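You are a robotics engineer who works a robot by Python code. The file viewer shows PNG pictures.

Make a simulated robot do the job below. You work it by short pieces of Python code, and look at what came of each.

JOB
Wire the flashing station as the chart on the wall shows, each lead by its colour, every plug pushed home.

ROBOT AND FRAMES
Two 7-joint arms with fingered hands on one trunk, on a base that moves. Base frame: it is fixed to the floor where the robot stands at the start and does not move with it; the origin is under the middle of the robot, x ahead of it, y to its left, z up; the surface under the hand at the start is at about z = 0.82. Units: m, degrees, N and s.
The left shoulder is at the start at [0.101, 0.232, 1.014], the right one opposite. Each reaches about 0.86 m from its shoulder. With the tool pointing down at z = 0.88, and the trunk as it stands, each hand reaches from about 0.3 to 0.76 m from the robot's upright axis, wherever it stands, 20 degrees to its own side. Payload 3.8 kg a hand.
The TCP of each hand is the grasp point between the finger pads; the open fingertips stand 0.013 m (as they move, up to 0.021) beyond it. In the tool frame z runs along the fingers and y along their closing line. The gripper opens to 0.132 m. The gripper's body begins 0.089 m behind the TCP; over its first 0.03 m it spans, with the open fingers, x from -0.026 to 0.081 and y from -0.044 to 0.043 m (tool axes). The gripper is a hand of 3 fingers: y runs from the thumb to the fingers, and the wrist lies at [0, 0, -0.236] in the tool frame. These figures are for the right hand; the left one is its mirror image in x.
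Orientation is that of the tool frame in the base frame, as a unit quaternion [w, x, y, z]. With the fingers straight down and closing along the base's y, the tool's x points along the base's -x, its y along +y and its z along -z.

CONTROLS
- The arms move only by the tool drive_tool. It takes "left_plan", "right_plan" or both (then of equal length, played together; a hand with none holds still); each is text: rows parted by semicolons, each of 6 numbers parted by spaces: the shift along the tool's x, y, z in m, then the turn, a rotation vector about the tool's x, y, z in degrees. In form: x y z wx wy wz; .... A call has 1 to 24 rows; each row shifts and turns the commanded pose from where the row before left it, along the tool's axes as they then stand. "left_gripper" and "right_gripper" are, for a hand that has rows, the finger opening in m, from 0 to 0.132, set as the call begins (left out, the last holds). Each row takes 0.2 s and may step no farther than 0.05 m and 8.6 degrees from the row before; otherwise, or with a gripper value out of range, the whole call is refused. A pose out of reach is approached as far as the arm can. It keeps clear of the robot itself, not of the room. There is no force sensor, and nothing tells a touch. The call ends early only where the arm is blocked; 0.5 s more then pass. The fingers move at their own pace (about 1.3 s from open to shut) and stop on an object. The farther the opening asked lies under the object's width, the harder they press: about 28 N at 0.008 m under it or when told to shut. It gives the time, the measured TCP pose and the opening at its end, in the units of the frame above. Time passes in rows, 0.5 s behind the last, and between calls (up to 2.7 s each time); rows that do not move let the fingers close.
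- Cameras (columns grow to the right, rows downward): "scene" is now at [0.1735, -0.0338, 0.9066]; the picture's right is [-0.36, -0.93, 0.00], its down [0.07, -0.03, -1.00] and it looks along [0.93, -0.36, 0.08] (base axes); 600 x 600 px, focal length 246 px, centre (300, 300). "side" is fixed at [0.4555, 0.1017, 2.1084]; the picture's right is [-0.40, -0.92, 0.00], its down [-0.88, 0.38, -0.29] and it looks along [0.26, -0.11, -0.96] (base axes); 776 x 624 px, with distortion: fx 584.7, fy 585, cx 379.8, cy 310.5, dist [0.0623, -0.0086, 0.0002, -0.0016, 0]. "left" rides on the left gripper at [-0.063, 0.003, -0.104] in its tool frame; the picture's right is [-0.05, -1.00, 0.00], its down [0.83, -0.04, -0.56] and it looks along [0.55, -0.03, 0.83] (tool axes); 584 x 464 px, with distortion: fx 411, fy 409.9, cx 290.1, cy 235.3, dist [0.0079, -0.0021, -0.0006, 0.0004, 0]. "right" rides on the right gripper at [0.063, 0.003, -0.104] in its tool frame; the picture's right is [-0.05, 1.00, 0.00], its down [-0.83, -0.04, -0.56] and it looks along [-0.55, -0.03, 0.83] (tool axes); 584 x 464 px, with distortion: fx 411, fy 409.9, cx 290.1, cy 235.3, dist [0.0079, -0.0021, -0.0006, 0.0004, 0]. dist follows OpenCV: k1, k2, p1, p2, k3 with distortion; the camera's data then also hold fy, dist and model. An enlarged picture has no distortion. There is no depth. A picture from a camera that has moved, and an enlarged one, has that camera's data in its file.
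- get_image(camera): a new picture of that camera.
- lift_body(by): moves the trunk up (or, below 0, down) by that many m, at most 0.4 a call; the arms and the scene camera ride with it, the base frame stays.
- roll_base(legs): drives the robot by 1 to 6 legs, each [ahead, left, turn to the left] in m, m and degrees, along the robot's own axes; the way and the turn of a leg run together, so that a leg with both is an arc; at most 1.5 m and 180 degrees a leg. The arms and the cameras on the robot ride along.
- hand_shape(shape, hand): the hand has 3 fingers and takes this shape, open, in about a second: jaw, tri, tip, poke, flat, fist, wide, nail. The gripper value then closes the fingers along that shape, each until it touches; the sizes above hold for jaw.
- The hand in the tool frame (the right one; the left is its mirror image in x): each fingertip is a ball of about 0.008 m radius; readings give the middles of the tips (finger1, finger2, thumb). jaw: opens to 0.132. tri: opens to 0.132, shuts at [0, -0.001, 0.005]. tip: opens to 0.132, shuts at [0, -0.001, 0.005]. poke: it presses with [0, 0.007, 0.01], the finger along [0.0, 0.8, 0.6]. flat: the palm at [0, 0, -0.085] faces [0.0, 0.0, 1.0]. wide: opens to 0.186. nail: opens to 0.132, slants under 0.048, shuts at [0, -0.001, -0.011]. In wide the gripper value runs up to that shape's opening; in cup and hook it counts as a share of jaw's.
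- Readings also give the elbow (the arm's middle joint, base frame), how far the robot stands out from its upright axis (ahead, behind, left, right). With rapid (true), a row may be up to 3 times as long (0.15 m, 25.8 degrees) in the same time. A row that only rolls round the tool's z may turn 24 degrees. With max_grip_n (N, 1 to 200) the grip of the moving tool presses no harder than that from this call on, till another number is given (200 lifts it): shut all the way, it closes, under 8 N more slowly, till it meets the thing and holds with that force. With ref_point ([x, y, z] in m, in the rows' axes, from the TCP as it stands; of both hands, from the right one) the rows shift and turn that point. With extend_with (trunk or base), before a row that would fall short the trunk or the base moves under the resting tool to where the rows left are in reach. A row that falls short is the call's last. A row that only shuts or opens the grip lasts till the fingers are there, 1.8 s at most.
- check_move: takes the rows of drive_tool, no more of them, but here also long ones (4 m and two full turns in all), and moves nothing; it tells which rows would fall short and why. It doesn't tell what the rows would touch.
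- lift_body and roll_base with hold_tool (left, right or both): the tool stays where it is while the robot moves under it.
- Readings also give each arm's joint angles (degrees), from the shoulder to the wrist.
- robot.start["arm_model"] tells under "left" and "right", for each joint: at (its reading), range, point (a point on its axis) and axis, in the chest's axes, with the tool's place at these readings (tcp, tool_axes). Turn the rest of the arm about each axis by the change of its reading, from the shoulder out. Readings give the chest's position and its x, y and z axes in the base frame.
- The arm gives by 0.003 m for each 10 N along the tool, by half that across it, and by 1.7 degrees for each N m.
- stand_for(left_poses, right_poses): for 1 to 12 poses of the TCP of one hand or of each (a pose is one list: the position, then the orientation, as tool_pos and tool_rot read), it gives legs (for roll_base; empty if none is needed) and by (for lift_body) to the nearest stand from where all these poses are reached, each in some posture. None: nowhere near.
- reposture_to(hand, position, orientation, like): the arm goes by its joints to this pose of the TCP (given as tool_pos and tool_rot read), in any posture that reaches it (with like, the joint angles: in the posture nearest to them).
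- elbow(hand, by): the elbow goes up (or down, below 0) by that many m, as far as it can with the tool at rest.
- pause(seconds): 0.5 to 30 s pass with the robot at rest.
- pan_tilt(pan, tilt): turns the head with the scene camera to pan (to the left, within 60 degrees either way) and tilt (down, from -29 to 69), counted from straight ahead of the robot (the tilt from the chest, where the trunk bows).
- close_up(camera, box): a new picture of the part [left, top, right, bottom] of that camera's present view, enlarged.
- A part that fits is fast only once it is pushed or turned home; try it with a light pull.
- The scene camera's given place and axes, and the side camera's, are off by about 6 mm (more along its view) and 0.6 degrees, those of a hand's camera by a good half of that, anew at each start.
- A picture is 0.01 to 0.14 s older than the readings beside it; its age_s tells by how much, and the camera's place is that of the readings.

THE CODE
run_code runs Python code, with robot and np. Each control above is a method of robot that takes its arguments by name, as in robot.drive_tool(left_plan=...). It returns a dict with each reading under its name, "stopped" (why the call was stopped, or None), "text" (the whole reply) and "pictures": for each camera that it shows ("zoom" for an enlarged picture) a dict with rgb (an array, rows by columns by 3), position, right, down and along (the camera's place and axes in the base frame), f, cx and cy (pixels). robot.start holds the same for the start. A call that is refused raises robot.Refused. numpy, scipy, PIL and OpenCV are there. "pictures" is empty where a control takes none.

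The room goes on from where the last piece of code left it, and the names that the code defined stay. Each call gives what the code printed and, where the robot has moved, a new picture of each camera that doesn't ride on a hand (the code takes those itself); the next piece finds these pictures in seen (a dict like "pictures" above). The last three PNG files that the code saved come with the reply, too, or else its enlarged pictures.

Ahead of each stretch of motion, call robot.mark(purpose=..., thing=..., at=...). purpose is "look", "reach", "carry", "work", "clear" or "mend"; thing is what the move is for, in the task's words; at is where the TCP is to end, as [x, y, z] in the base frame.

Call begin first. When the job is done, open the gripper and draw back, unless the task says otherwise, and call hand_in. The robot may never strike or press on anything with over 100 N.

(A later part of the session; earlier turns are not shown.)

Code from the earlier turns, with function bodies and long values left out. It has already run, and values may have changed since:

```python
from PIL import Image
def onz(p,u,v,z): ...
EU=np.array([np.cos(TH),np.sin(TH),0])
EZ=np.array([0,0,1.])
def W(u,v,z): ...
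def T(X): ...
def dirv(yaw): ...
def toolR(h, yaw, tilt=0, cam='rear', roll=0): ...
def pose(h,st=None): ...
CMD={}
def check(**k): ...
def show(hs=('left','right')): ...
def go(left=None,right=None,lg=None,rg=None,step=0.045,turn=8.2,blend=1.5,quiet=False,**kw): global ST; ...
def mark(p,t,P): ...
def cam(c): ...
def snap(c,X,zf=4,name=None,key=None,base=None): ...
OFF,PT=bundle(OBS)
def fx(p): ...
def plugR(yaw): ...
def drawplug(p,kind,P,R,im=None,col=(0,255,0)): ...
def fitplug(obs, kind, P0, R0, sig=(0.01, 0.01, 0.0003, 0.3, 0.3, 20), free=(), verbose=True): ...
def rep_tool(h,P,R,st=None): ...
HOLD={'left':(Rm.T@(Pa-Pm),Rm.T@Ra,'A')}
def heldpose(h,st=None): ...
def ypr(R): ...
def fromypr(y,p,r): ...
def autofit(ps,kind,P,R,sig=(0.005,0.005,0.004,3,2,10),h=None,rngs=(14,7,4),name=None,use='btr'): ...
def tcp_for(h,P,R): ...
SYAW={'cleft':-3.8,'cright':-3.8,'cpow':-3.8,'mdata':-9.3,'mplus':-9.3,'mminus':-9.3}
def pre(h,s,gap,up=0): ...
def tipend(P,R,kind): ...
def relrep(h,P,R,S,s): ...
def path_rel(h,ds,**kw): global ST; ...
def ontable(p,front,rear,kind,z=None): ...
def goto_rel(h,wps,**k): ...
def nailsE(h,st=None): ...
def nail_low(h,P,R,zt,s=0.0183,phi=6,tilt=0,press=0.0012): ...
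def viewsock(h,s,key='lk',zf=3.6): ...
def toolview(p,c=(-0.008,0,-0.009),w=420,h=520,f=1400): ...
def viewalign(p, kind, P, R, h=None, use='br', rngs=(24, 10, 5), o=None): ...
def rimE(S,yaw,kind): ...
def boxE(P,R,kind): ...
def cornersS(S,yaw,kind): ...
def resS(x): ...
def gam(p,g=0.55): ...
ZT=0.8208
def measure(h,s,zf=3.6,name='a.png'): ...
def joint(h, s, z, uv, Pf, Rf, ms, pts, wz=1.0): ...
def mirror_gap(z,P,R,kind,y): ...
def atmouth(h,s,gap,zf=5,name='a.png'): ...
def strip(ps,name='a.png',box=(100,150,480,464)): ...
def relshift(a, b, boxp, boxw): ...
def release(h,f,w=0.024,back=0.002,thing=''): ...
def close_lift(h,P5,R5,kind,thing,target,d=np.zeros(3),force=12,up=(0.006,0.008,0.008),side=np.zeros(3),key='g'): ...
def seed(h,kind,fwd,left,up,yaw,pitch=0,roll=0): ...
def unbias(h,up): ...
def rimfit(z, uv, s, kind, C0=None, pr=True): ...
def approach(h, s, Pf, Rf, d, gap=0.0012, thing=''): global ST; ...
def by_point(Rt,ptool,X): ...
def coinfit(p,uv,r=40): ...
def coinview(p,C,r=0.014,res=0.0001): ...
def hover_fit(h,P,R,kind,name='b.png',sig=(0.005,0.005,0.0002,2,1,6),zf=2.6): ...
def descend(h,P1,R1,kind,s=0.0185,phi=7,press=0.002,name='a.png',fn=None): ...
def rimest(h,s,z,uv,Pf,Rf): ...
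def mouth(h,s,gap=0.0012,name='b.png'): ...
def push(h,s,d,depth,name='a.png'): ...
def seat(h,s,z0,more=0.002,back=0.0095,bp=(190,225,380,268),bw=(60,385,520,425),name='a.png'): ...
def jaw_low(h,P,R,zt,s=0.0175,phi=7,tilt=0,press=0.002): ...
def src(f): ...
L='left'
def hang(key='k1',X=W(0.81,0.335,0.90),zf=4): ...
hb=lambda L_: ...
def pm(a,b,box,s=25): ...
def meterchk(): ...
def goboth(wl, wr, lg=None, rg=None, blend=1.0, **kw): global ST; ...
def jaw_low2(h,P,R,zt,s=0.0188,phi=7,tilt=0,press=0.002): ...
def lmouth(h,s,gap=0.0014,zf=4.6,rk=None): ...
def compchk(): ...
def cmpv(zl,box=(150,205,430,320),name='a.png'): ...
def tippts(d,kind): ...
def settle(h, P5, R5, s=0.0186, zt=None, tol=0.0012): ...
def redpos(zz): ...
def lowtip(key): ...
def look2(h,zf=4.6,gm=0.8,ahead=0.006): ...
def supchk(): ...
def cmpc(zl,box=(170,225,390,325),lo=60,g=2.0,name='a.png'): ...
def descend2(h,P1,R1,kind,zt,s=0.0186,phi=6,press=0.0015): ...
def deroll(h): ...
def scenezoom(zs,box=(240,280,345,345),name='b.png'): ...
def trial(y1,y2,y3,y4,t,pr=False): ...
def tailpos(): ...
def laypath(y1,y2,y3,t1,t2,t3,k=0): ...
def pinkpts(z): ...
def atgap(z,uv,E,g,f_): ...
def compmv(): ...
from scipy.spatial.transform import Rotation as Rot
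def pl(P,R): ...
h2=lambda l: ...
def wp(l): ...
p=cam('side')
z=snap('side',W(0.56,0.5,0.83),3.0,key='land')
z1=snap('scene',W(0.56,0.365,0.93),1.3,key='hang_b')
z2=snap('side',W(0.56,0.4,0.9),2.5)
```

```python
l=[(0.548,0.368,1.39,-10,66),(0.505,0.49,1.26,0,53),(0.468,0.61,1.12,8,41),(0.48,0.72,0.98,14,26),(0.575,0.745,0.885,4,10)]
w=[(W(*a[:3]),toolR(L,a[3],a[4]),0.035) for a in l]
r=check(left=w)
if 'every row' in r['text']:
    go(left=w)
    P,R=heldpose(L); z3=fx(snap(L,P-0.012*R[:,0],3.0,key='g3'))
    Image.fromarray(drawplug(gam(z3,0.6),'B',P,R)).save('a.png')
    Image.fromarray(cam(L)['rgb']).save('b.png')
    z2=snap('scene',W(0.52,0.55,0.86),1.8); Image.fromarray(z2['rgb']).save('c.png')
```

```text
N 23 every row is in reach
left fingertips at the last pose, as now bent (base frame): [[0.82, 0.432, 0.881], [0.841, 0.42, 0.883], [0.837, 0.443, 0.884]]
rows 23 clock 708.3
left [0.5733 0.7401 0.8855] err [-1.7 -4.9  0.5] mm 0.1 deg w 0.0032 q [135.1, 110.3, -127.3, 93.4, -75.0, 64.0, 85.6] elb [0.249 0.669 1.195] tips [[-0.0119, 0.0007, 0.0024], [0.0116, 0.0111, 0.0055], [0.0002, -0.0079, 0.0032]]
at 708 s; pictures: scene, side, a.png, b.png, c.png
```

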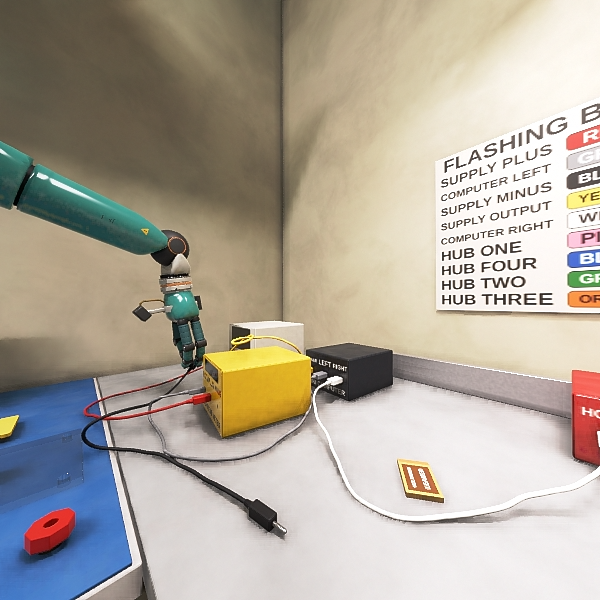

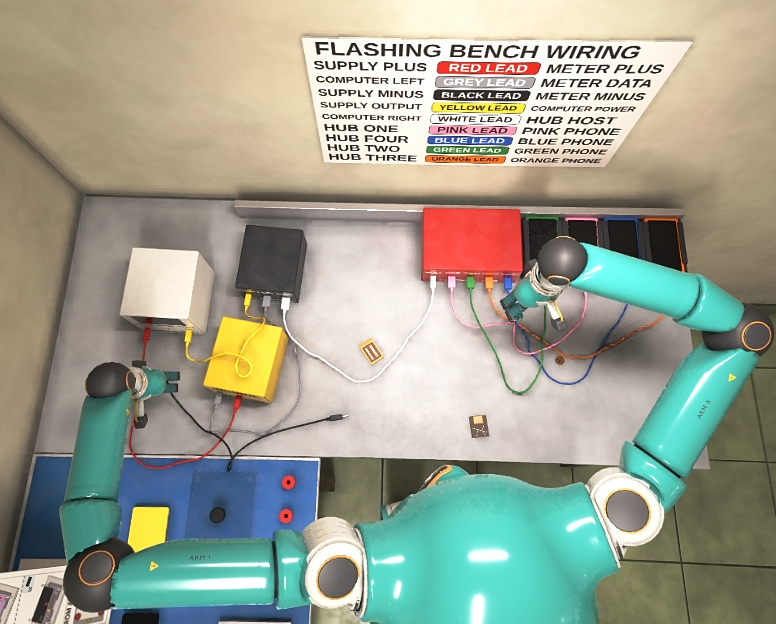

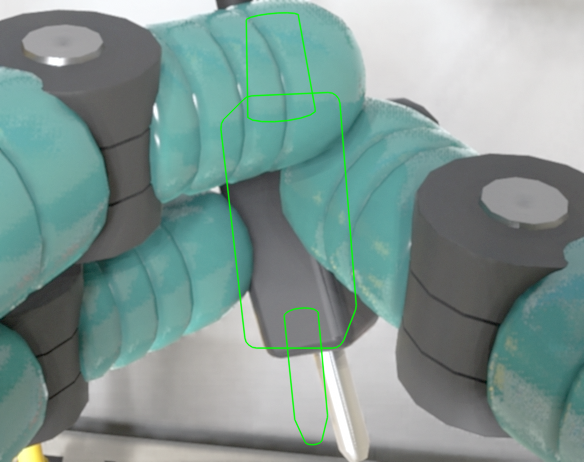

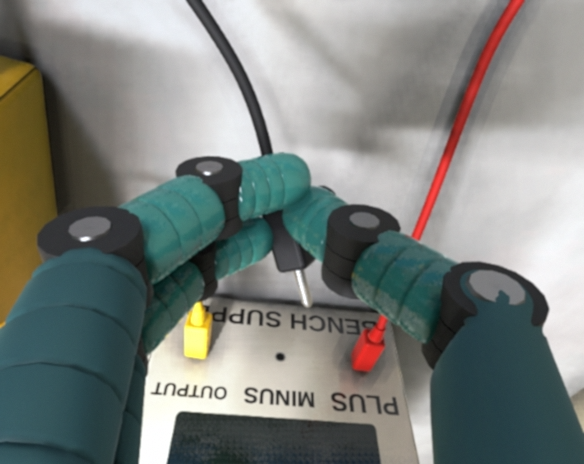

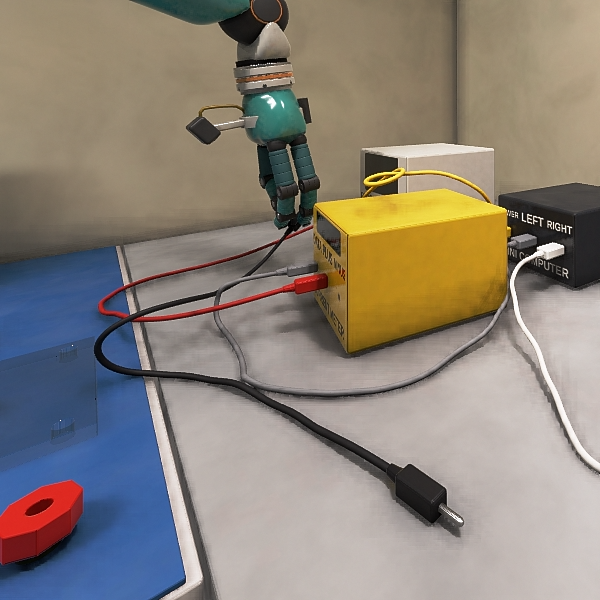

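```python
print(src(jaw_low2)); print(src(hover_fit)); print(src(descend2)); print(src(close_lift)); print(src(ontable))
Pset=W(0.577,0.738,0.8385)
mark('mend','black lead',Pset)
go(left=[(W(0.576,0.740,0.855),toolR(L,7,3),0.02),(Pset,toolR(L,8,0),0.008)],blend=0.5)
P,R=pose(L); z3=fx(snap(L,P+R@np.array([0.01,0,0.01]),2.6,key='g3')); Image.fromarray(gam(z3,0.6)['rgb']).save('a.png')
```

```text
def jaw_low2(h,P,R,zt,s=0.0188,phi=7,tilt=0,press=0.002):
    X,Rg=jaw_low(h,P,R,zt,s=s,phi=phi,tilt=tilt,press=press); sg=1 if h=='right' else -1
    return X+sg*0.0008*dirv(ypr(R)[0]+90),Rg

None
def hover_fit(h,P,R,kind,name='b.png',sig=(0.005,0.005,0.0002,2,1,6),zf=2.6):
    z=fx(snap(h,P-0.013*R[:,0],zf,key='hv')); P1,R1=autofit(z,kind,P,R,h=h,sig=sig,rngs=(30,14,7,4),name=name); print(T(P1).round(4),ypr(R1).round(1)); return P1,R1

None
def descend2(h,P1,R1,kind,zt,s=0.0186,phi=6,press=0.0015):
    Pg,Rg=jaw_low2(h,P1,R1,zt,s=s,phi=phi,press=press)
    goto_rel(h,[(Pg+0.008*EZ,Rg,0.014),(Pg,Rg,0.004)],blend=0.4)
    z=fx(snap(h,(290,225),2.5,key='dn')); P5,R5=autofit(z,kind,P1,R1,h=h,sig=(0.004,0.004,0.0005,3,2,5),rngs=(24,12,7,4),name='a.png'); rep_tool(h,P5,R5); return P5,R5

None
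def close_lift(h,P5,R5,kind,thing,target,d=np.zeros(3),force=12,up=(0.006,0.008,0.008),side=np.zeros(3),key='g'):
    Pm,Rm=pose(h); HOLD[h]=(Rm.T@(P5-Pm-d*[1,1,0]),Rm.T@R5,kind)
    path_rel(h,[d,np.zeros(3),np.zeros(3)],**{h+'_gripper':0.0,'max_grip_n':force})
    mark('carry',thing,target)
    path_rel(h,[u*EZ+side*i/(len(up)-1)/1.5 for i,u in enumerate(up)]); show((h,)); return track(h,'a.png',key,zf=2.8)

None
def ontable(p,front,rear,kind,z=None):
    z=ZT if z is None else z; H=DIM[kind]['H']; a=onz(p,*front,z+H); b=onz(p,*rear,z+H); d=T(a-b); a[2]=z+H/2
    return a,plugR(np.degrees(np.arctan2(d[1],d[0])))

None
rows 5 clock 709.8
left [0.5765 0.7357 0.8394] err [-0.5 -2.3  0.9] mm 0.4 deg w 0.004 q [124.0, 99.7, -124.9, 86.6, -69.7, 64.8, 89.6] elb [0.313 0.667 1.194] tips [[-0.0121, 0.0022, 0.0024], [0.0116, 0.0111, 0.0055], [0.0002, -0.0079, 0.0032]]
at 710 s; pictures: scene, side, a.png
```

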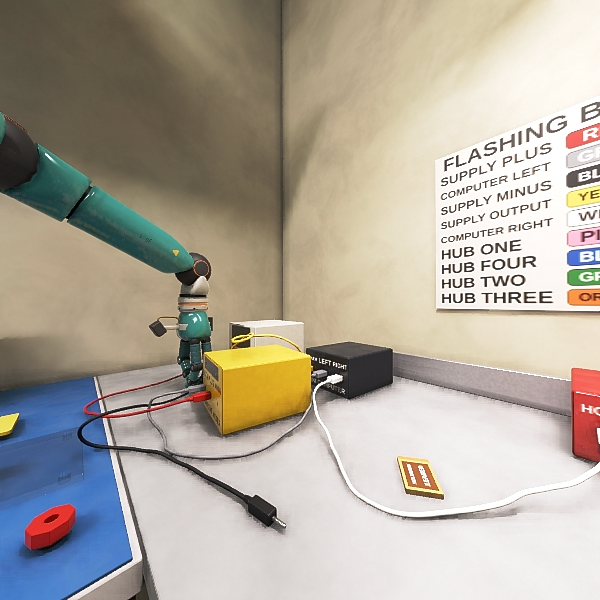

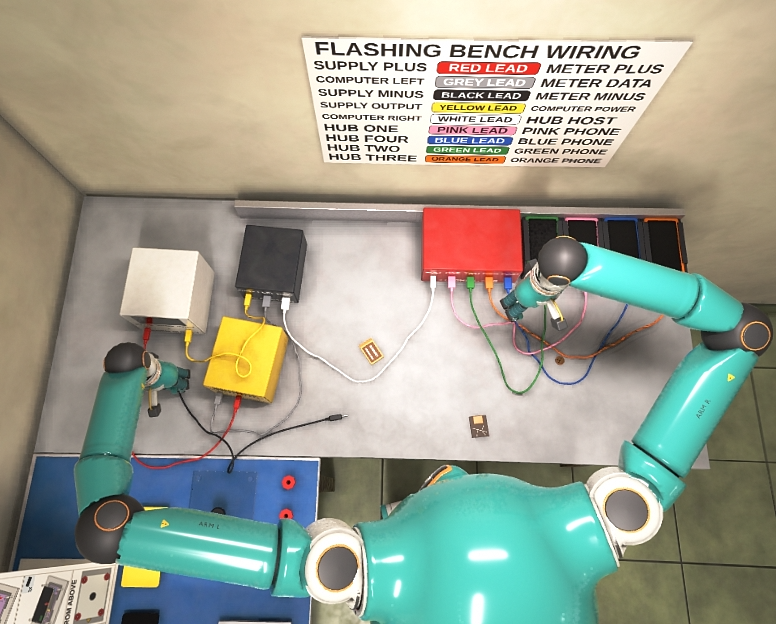

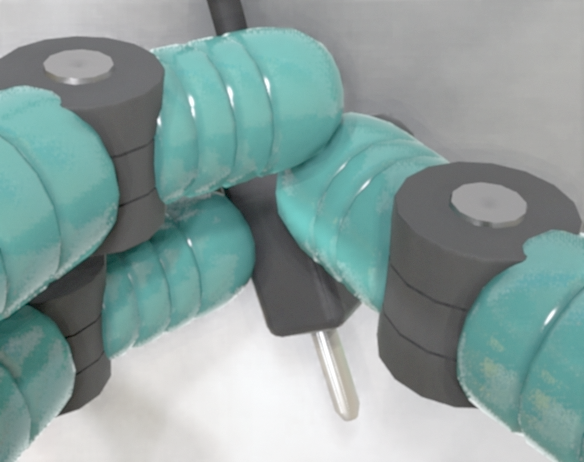

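```python
Pb,Rb=heldpose(L)
path_rel(L,[np.zeros(3),np.zeros(3),np.zeros(3)],left_gripper=0.021); HOLD.pop(L)
show((L,))
P,R=pose(L); z3=fx(snap(L,P+R@np.array([0.01,0,0.01]),2.6,key='g3')); Image.fromarray(gam(z3,0.6)['rgb']).save('a.png')
Image.fromarray(cam(L)['rgb']).save('b.png')
```

```text
left [0.5762 0.7354 0.8392] err [-0.8 -2.6  0.7] mm 0.3 deg w 0.0232 q [124.0, 99.7, -124.9, 86.7, -69.7, 64.8, 89.6] elb [0.311 0.666 1.193] tips [[-0.0126, 0.0216, 0.0058], [0.0118, 0.018, 0.0049], [-0.0006, -0.0192, 0.004]]
at 713 s; pictures: scene, side, a.png, b.png
```

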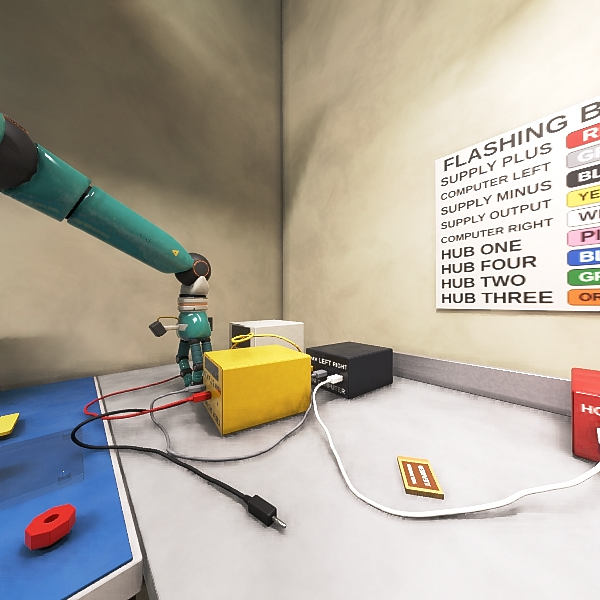

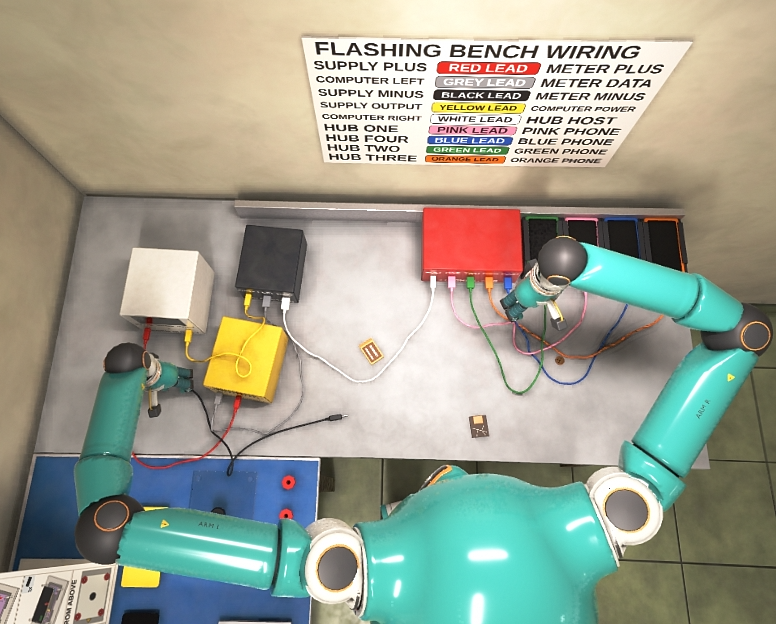

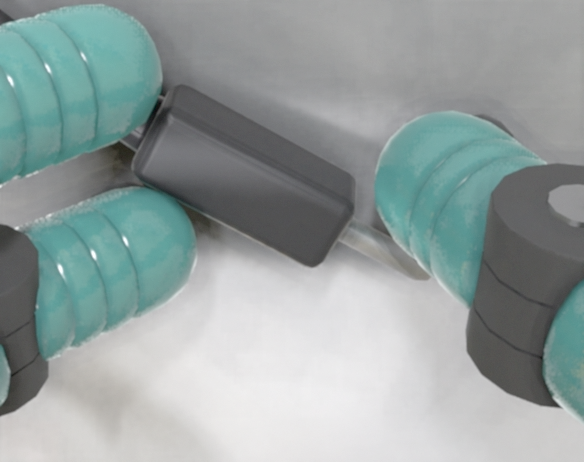

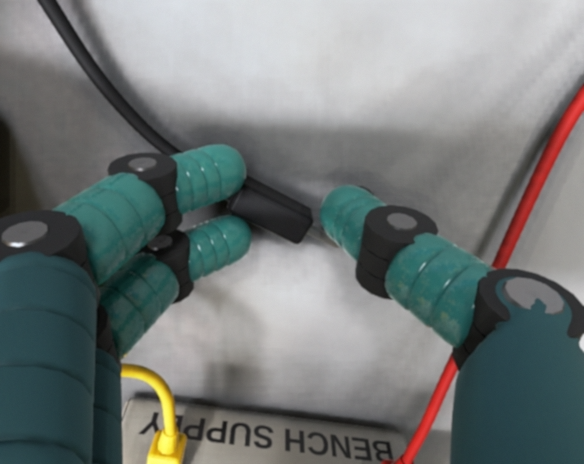

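```python
Pc,Rc=CMD[L]
go(left=[(Pc+[0,0,0.012],Rc,0.012),(Pc+[0,0,0.032],toolR(L,18,0),0.012)],blend=0.5)
P,R=pose(L); z3=fx(snap(L,W(0.577,0.735,0.826),2.2,key='g3')); Image.fromarray(gam(z3,0.6)['rgb']).save('a.png')
Image.fromarray(cam(L)['rgb']).save('b.png')
z2=snap('side',W(0.55,0.68,0.84),3.5); Image.fromarray(z2['rgb']).save('c.png')
```

```text
rows 4 clock 714.4
left [0.5764 0.7353 0.8726] err [-0.6 -2.7  2.1] mm 0.1 deg w 0.0211 q [127.3, 101.8, -122.5, 86.9, -71.0, 70.6, 99.7] elb [0.298 0.669 1.195] tips [[-0.0117, 0.0194, 0.0049], [0.0111, 0.0185, 0.0052], [-0.0006, -0.0192, 0.004]]
at 714 s; pictures: scene, side, a.png, b.png, c.png
```

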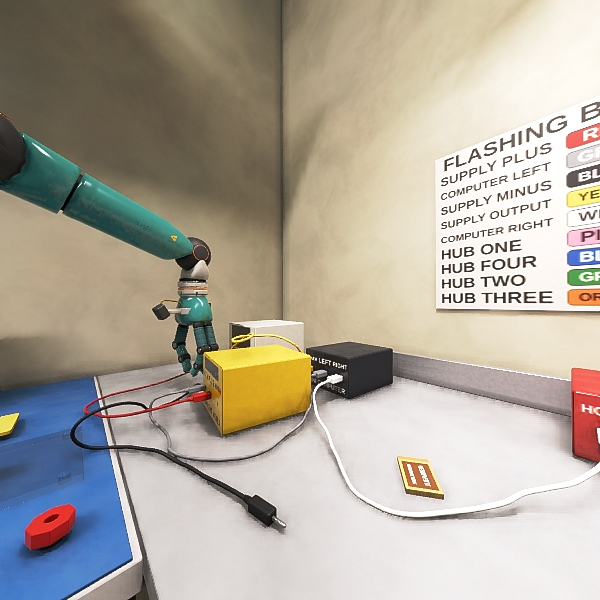

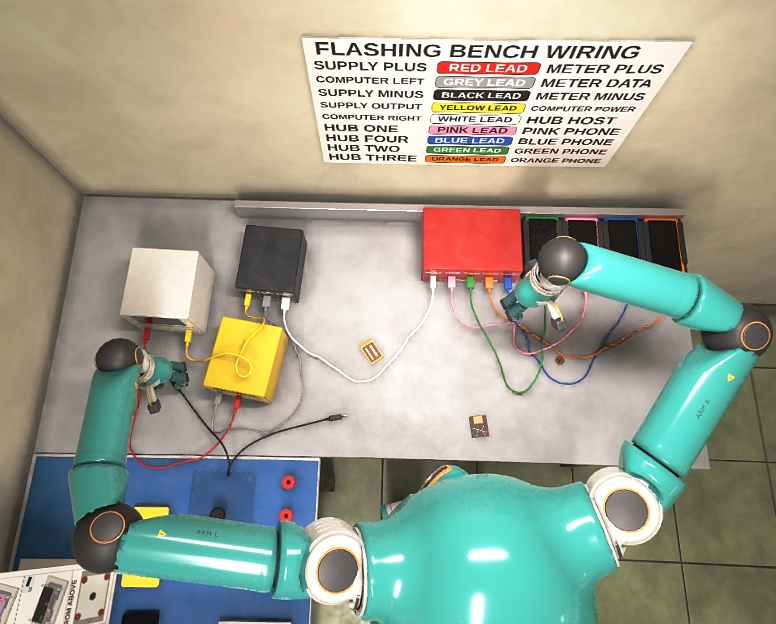

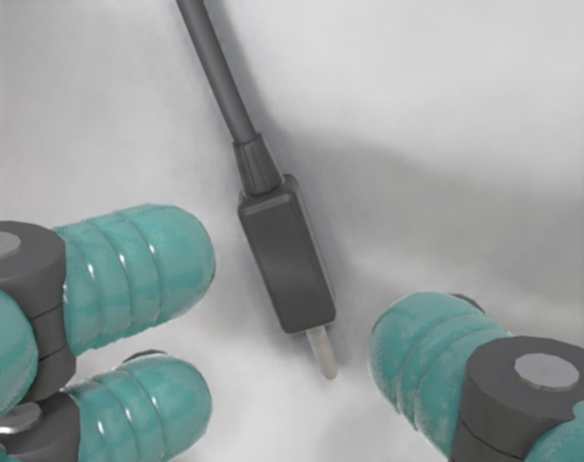

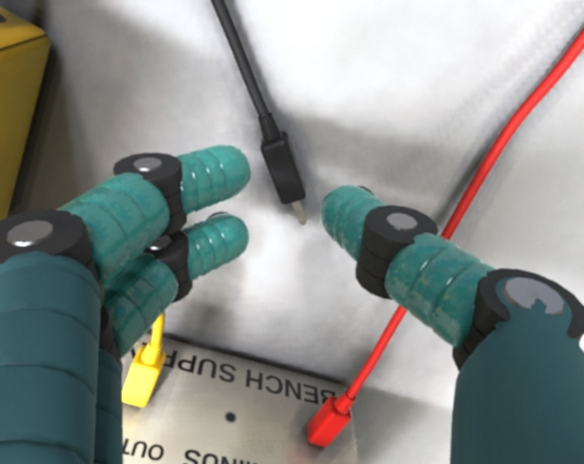

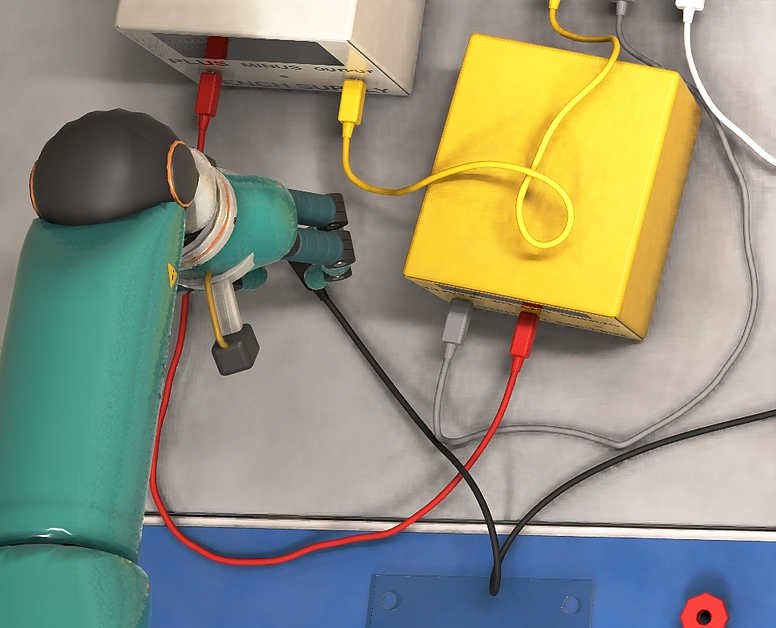

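```python
P0,R0=ontable(z3,(310,327),(265,207),'B'); print(T(P0).round(4),ypr(R0).round(1))
P1,R1=hover_fit(L,P0,R0,'B',sig=(0.005,0.005,0.0002,3,2,6))
Pg,Rg=jaw_low2(L,P1,R1,ZT,s=0.0187,phi=6,press=0.0008); print(T(Pg).round(4))
```

```text
[0.5913 0.7441 0.8263] [39.5  0.   0. ]
auto dx [ 0.91 -0.12 -0.01] [-3.2 -1.  -0.4] sd [0.22 0.1  0.2 ] [1.6 1.6 0.3] n 85 in 60
[0.5921 0.7446 0.8263] [39.1 -1.  -3.2]
[0.5781 0.7321 0.8334]
at 714 s; pictures: b.png
```

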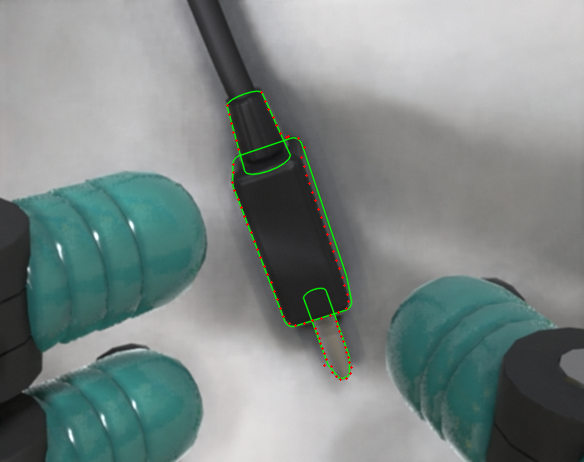

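```python
mark('reach','black lead',Pg)
R1=plugR(ypr(R1)[0])
Pg,Rg=jaw_low2(L,P1,R1,ZT,s=0.0187,phi=6,press=0.0008)
goto_rel(L,[(Pg+0.016*EZ,Rg,0.014),(Pg+0.006*EZ,Rg,0.008),(Pg,Rg,0.004)],blend=0.4)
z=fx(snap(L,(290,225),2.5,key='dn')); P5,R5=autofit(z,'B',P1,R1,h=L,sig=(0.004,0.004,0.0005,3,2,5),rngs=(24,12,7,4),name='a.png'); rep_tool(L,P5,R5)
Image.fromarray(gam(z,0.6)['rgb']).save('b.png')
```

```text
rows 6 clock 715.9
left [0.5775 0.7336 0.8346] err [-1.2 -1.3  3.3] mm 0.3 deg w 0.0212 q [122.1, 99.1, -123.6, 86.4, -69.6, 64.0, 114.5] elb [0.317 0.666 1.191] tips [[-0.0118, 0.0175, 0.0049], [0.0125, 0.0184, 0.0053], [-0.0006, -0.0192, 0.004]]
auto dx [-0.86  0.42 -0.11] [ 0.4 -0.6 -0.4] sd [0.33 0.09 0.41] [1.2 1.2 0.2] n 94 in 69
in hand: front face fwd/left/up mm [17.36  1.58 -8.41] yaw/pitch(down+)/roll [ 5.8 -0.6  0.4]
at 716 s; pictures: scene, side, a.png, b.png
```

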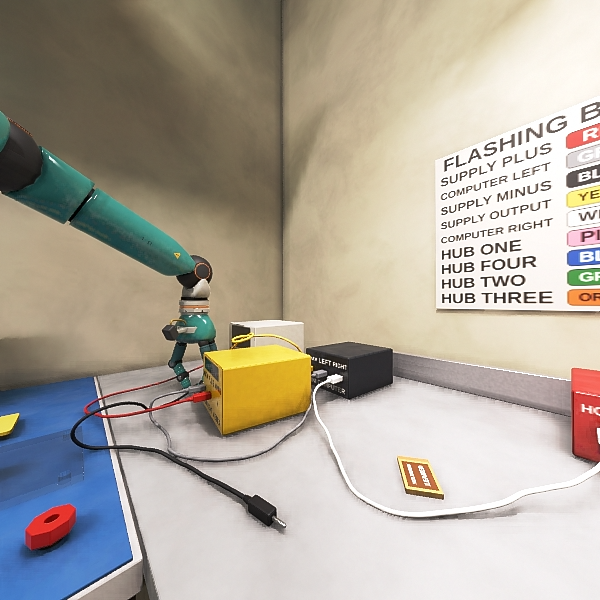

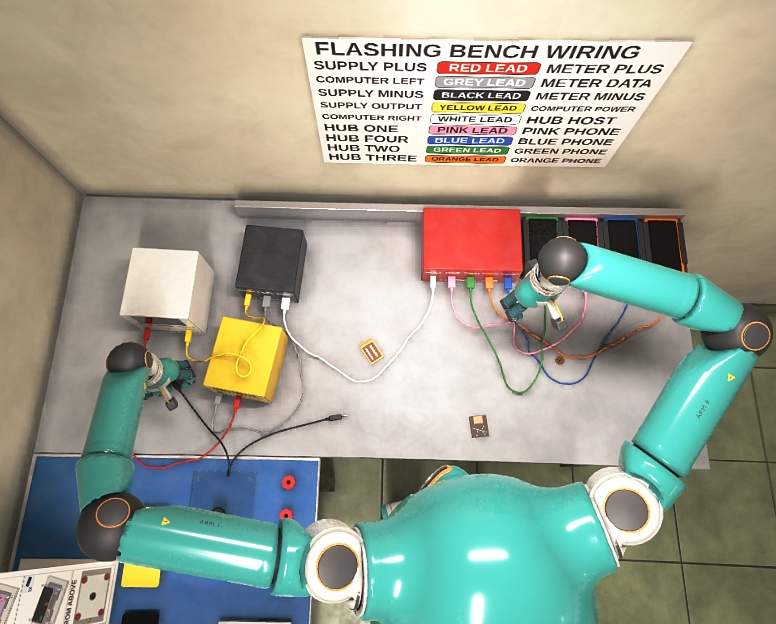

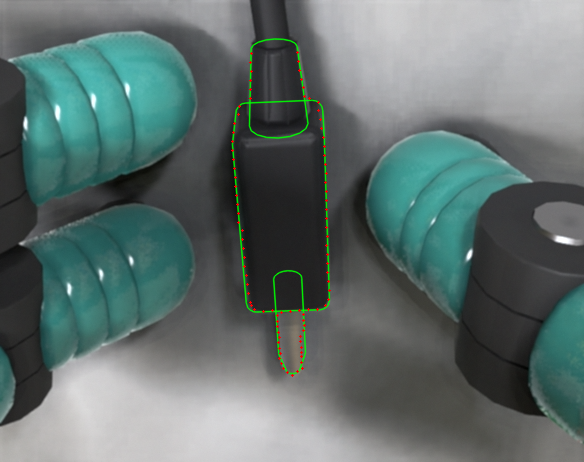

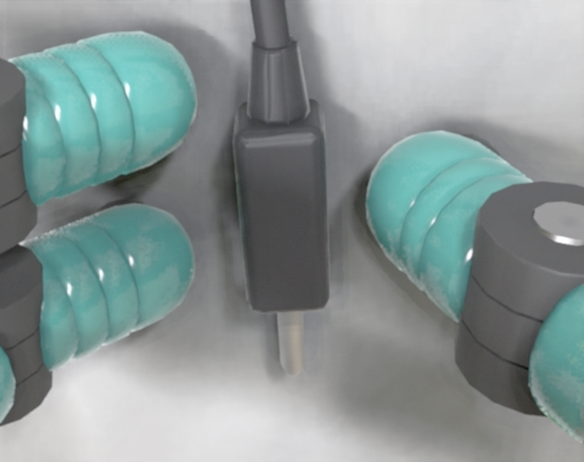

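```python
f_=dirv(ypr(R5)[0]-6)
z=close_lift(L,P5,R5,'B','black lead',PT['sminus']-0.03*EU,d=-0.0015*f_,force=18)
```

```text
left [0.5767 0.7332 0.8559] err [-0.7 -0.8  2.6] mm 0.5 deg w 0.0056 q [124.3, 100.9, -121.9, 87.2, -70.8, 67.9, 115.0] elb [0.303 0.669 1.194] tips [[-0.012, 0.0094, 0.0051], [0.0124, 0.0094, 0.0044], [0.0, -0.0113, 0.0033]]
auto dx [1.27 0.59 0.08] [ 5.2 -2.5  1.7] sd [0.93 0.09 1.17] [2.1 1.1 0.2] n 60 in 43
in hand: front face fwd/left/up mm [20.06  2.29 -8.32] yaw/pitch(down+)/roll [ 7.4 -3.2  5.5]
at 718 s; pictures: scene, side, a.png
```

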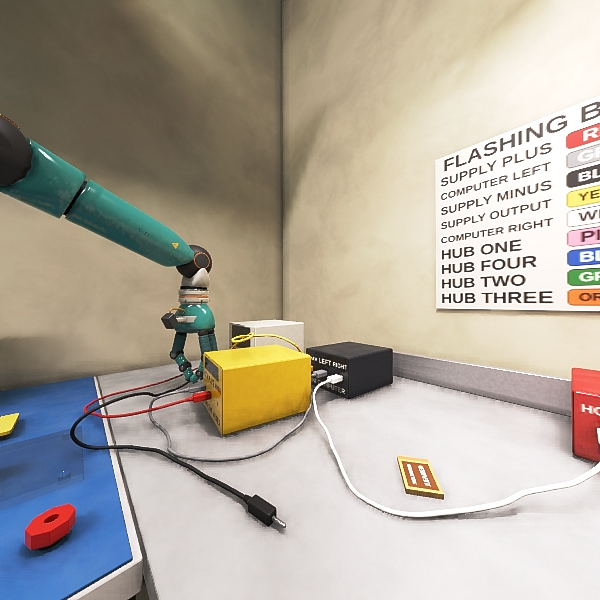

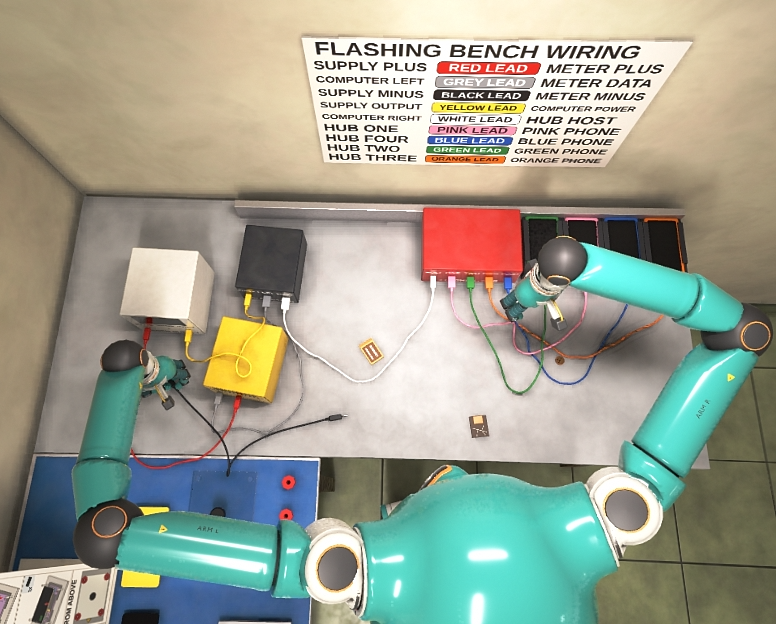

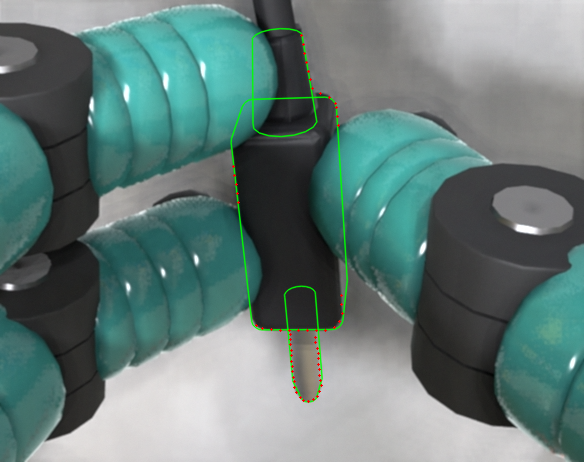

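```python
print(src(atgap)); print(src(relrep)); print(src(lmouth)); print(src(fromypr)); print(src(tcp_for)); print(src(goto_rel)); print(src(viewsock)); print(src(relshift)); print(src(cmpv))
unbias(L,-7.9)
p_,r_,k_=HOLD[L]; B_=np.diag([1,-1,-1.])
HOLD[L]=(p_,B_@Rot.from_euler('ZYX',[7.4,-2.2,2.0],degrees=True).as_matrix(),k_)
Pp,Rp=pre(L,'sminus',0.011); print(T(Pp).round(4), T(Rp[:,2]).round(3))
Pm,Rm=pose(L)
w=[(Pp-0.028*dirv(8)+0.002*EZ,Rp,0.02),(Pp,Rp,0.012)]
r=check(left=w)
```

```text
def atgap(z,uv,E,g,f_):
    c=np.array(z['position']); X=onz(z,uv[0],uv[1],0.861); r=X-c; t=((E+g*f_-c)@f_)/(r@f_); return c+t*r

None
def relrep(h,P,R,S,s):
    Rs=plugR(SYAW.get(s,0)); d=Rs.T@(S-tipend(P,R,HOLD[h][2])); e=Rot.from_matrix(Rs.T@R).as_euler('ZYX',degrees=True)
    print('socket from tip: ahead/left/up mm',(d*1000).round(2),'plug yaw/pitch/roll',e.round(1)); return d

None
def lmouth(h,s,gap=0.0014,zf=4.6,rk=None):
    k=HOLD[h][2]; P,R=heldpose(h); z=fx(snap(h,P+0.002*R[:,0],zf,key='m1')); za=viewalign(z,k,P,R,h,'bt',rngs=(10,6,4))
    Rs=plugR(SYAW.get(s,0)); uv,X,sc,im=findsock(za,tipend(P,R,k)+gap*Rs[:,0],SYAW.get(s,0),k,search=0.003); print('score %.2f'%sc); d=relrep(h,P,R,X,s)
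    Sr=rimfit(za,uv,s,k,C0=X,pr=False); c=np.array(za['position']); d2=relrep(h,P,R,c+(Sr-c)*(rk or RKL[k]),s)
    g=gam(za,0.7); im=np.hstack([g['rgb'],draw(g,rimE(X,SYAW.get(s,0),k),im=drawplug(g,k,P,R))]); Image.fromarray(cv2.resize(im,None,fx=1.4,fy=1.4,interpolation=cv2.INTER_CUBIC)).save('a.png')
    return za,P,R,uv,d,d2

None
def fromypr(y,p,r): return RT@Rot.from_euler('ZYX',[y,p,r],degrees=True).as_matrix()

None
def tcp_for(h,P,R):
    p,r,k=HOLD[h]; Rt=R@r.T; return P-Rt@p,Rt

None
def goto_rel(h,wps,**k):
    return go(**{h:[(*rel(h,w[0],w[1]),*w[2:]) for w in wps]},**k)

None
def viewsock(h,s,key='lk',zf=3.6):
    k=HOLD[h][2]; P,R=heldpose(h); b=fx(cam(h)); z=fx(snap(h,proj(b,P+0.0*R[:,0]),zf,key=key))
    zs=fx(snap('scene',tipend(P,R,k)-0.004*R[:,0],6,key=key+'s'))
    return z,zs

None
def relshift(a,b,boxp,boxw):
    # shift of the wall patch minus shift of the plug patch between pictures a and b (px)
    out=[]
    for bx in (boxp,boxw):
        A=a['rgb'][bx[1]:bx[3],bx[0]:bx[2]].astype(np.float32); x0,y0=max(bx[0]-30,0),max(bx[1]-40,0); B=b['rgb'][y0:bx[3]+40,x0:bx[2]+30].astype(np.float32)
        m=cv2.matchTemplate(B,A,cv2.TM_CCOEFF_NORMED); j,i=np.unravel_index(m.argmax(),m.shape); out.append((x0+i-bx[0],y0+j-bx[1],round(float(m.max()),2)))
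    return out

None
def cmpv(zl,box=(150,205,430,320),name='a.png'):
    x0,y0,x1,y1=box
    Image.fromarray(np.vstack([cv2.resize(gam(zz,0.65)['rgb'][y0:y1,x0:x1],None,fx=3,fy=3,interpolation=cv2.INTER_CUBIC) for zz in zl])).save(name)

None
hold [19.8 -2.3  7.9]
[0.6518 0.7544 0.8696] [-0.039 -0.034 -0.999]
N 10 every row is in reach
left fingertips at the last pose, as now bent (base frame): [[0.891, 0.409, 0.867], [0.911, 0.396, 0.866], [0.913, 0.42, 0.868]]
at 720 s; pictures: scene, side
```

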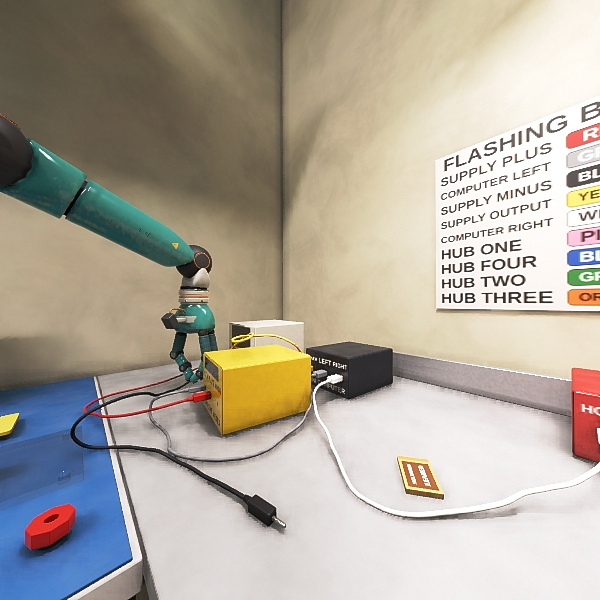

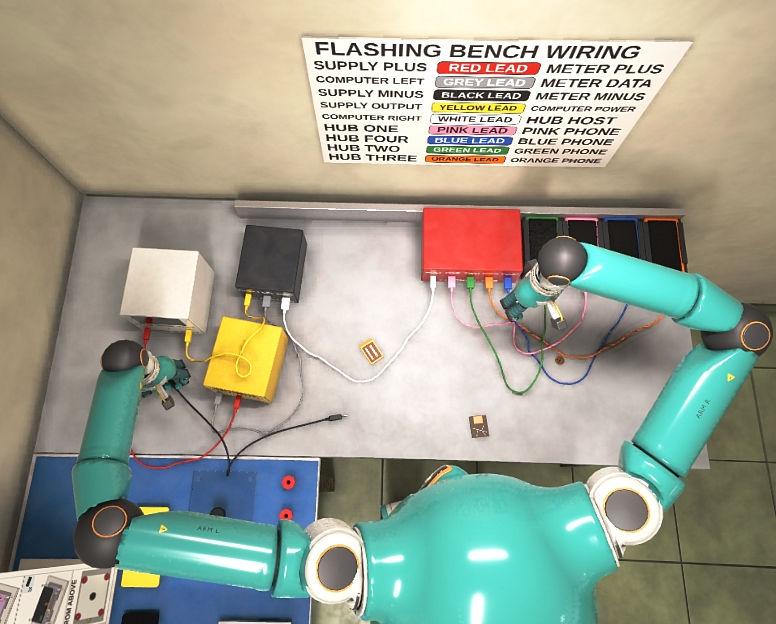

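```python
goto_rel(L,w,blend=0.8)
z,P,R=look2(L,zf=3.6,ahead=0.01)
Pf,Rf=autofit(z,'B',P,R,h=L,sig=(0.002,0.002,0.0003,3,2,3),rngs=(14,8,5),use='bt',name='b.png'); rep_tool(L,Pf,Rf)
Image.fromarray(cam(L)['rgb']).save('c.png')
```

```text
rows 9 clock 721.9
left [0.6514 0.7534 0.8698] err [-1.  -1.8  2.8] mm 0.1 deg w 0.0056 q [116.0, 83.9, -116.1, 60.0, -58.9, 75.1, 62.0] elb [0.397 0.643 1.183] tips [[-0.012, 0.0094, 0.0051], [0.0124, 0.0094, 0.0044], [0.0, -0.0113, 0.0033]]
auto dx [ 0.36 -0.47 -0.02] [-1.1 -0.2  2.7] sd [0.25 0.07 0.3 ] [1.5 0.7 0.5] n 56 in 39
in hand: front face fwd/left/up mm [20.18  1.85 -7.92] yaw/pitch(down+)/roll [10.1 -2.5  0.8]
at 722 s; pictures: scene, side, a.png, b.png, c.png
```

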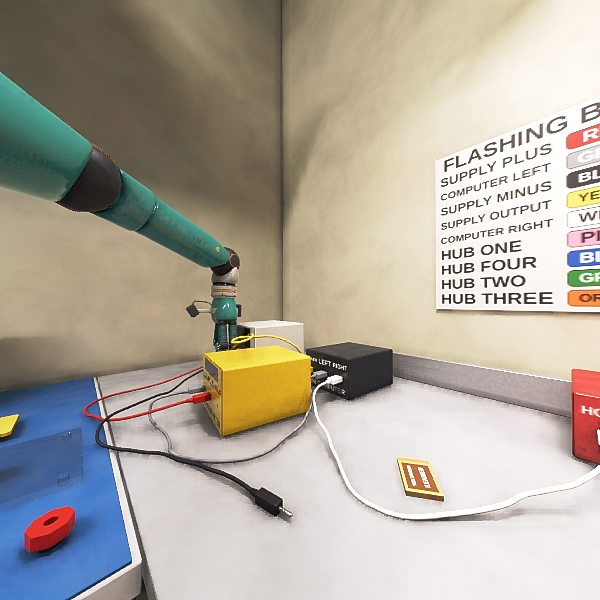

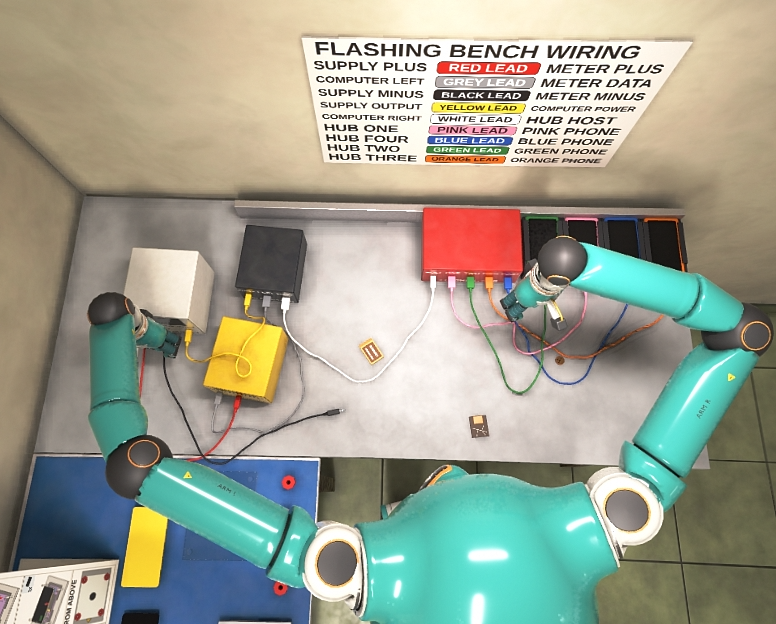

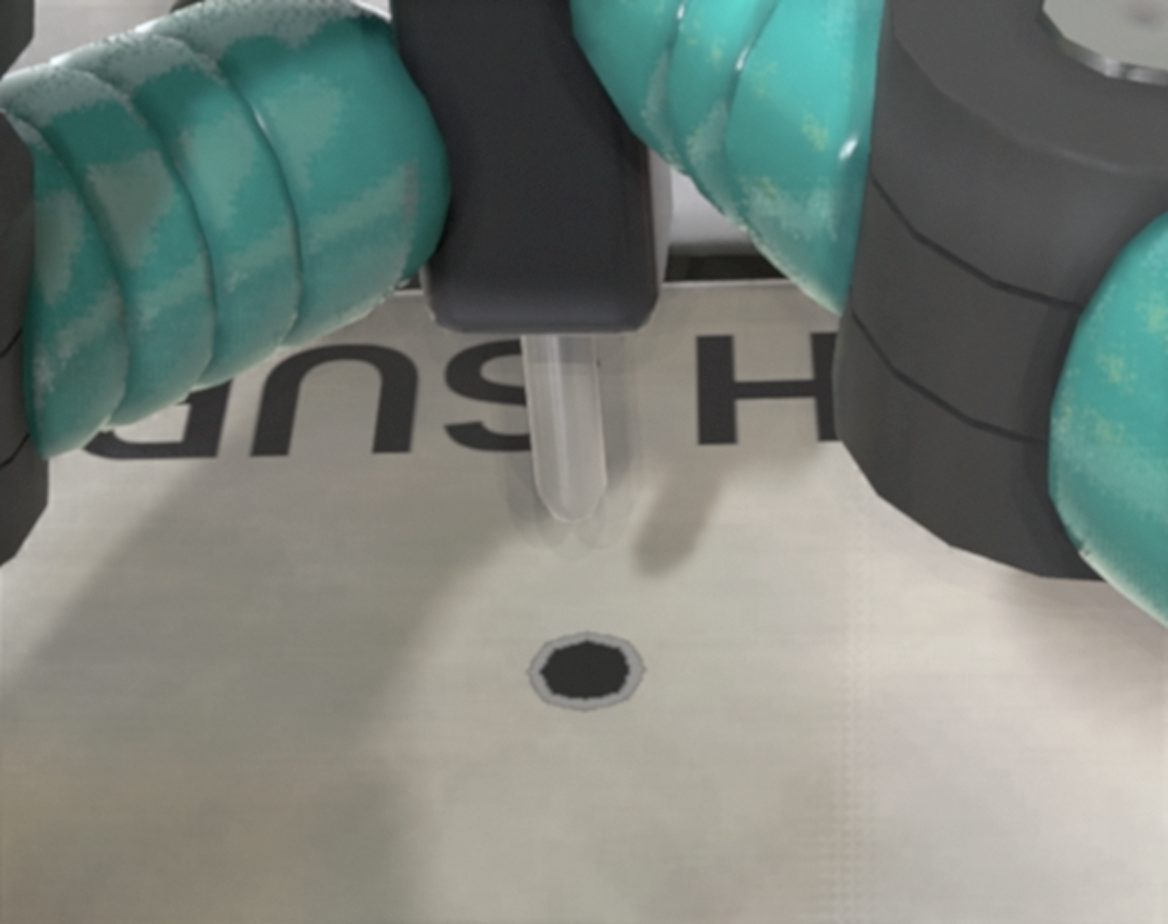

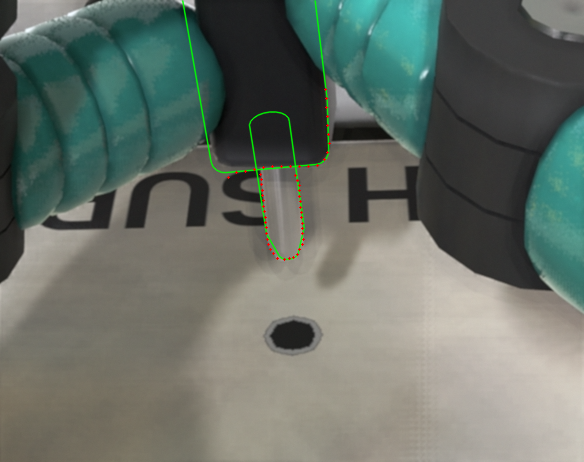

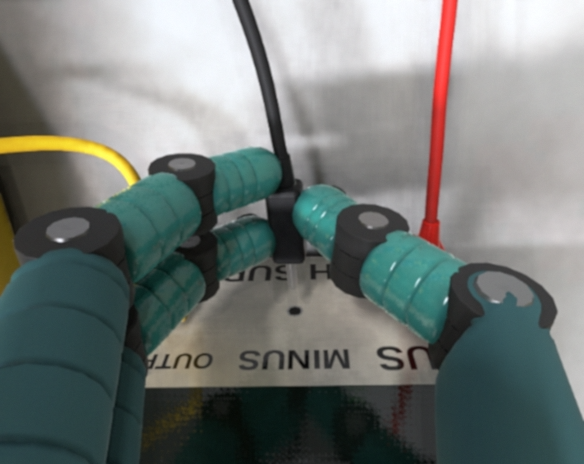

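```python
o={'b':h2([(392,15),(397,40),(424,285),(460,334),(540,334),(620,333),(669,190),(668,245),(657,305)]),'t':h2([(523,345),(529,410),(535,470),(596,345),(601,410),(606,470),(571,522)])}
Pf,Rf,d_=fitplug([(z,o)],'B',P,R,sig=(0.002,0.002,0.0003,3,2,3)); rep_tool(L,Pf,Rf)
E=tipend(Pf,Rf,'B'); f_=dirv(SYAW['sminus'])
X=onz(z,293,335,0.861); print('z-plane',T(X).round(4)); d=relrep(L,Pf,Rf,X,'sminus')
for g in (0.009,0.010,0.011,0.012):
    X=atgap(z,(293,335),E,g,f_); dist=np.linalg.norm(X-z['position']); print(g,T(X).round(4),'rim mm',57.5*((X-z['position'])@z['along'])/z['f']*1000); relrep(L,Pf,Rf,X,'sminus')
print('tip',T(E).round(4))
Image.fromarray(drawplug(gam(z,0.6),'B',Pf,Rf)).save('a.png')
```

```text
fit dx [ 0.32 -0.01 -0.07] [ 2.9 -1.5  0.2] sd [0.25 0.06 0.31] [1.3 0.8 0.3] {} res px [ 0.1 -0.9 -0.2 -0.4  0.2  0.2 -0.6  0.1 -2.6 -1.3 -1.2 -0.8 -1.2 -1.4  0.4  0.4]
in hand: front face fwd/left/up mm [20.08  2.3  -7.96] yaw/pitch(down+)/roll [ 7.5 -3.7  4.9]
z-plane [0.6964 0.7517 0.861 ]
socket from tip: ahead/left/up mm [11.26 -0.08 -0.52] plug yaw/pitch/roll [ 0.6 -1.6  2.7]
0.009 [0.6941 0.7519 0.8635] rim mm 5.88325040242134
socket from tip: ahead/left/up mm [9.   0.11 1.95] plug yaw/pitch/roll [ 0.6 -1.6  2.7]
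0.01 [0.6951 0.7518 0.8624] rim mm 5.940317384164362
socket from tip: ahead/left/up mm [10.    0.03  0.86] plug yaw/pitch/roll [ 0.6 -1.6  2.7]
0.011 [0.6961 0.7517 0.8613] rim mm 5.997384365907384
socket from tip: ahead/left/up mm [11.   -0.06 -0.24] plug yaw/pitch/roll [ 0.6 -1.6  2.7]
0.012 [0.6971 0.7516 0.8602] rim mm 6.0544513476504
socket from tip: ahead/left/up mm [12.   -0.15 -1.33] plug yaw/pitch/roll [ 0.6 -1.6  2.7]
tip [0.6851 0.7521 0.8615]
at 722 s; pictures: a.png
```

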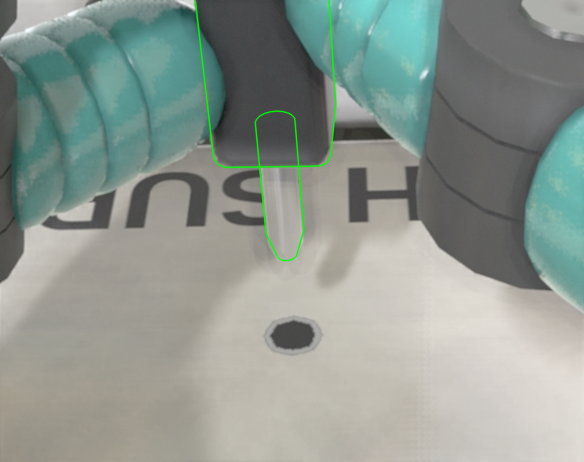

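```python
Pm,Rm=pose(L); HOLD[L]=(Rm.T@(Pf-Pm),Rm.T@Rf,'B'); zA=z; PmA=Pm
l_=dirv(SYAW['sminus']+90)
mark('work','black lead',Pm+0.025*f_)
path_rel(L,[0.005*f_-0.0004*EZ,0.004*f_-0.0001*l_]); show((L,))
print('moved',(T(pose(L)[0]-PmA)*1000).round(2))
z,P,R=look2(L); Image.fromarray(drawplug(gam(z,0.6),'B',P,R)).save('b.png')
```

```text
left [0.6617 0.7519 0.8688] err [ 0.3 -2.9  2.2] mm 0.1 deg w 0.0056 q [115.2, 81.9, -115.6, 57.5, -58.1, 75.4, 61.6] elb [0.406 0.639 1.18 ] tips [[-0.012, 0.0094, 0.0051], [0.0124, 0.0094, 0.0044], [0.0, -0.0113, 0.0033]]
moved [10.29 -1.53 -1.  ]
at 723 s; pictures: scene, side, a.png, b.png
```

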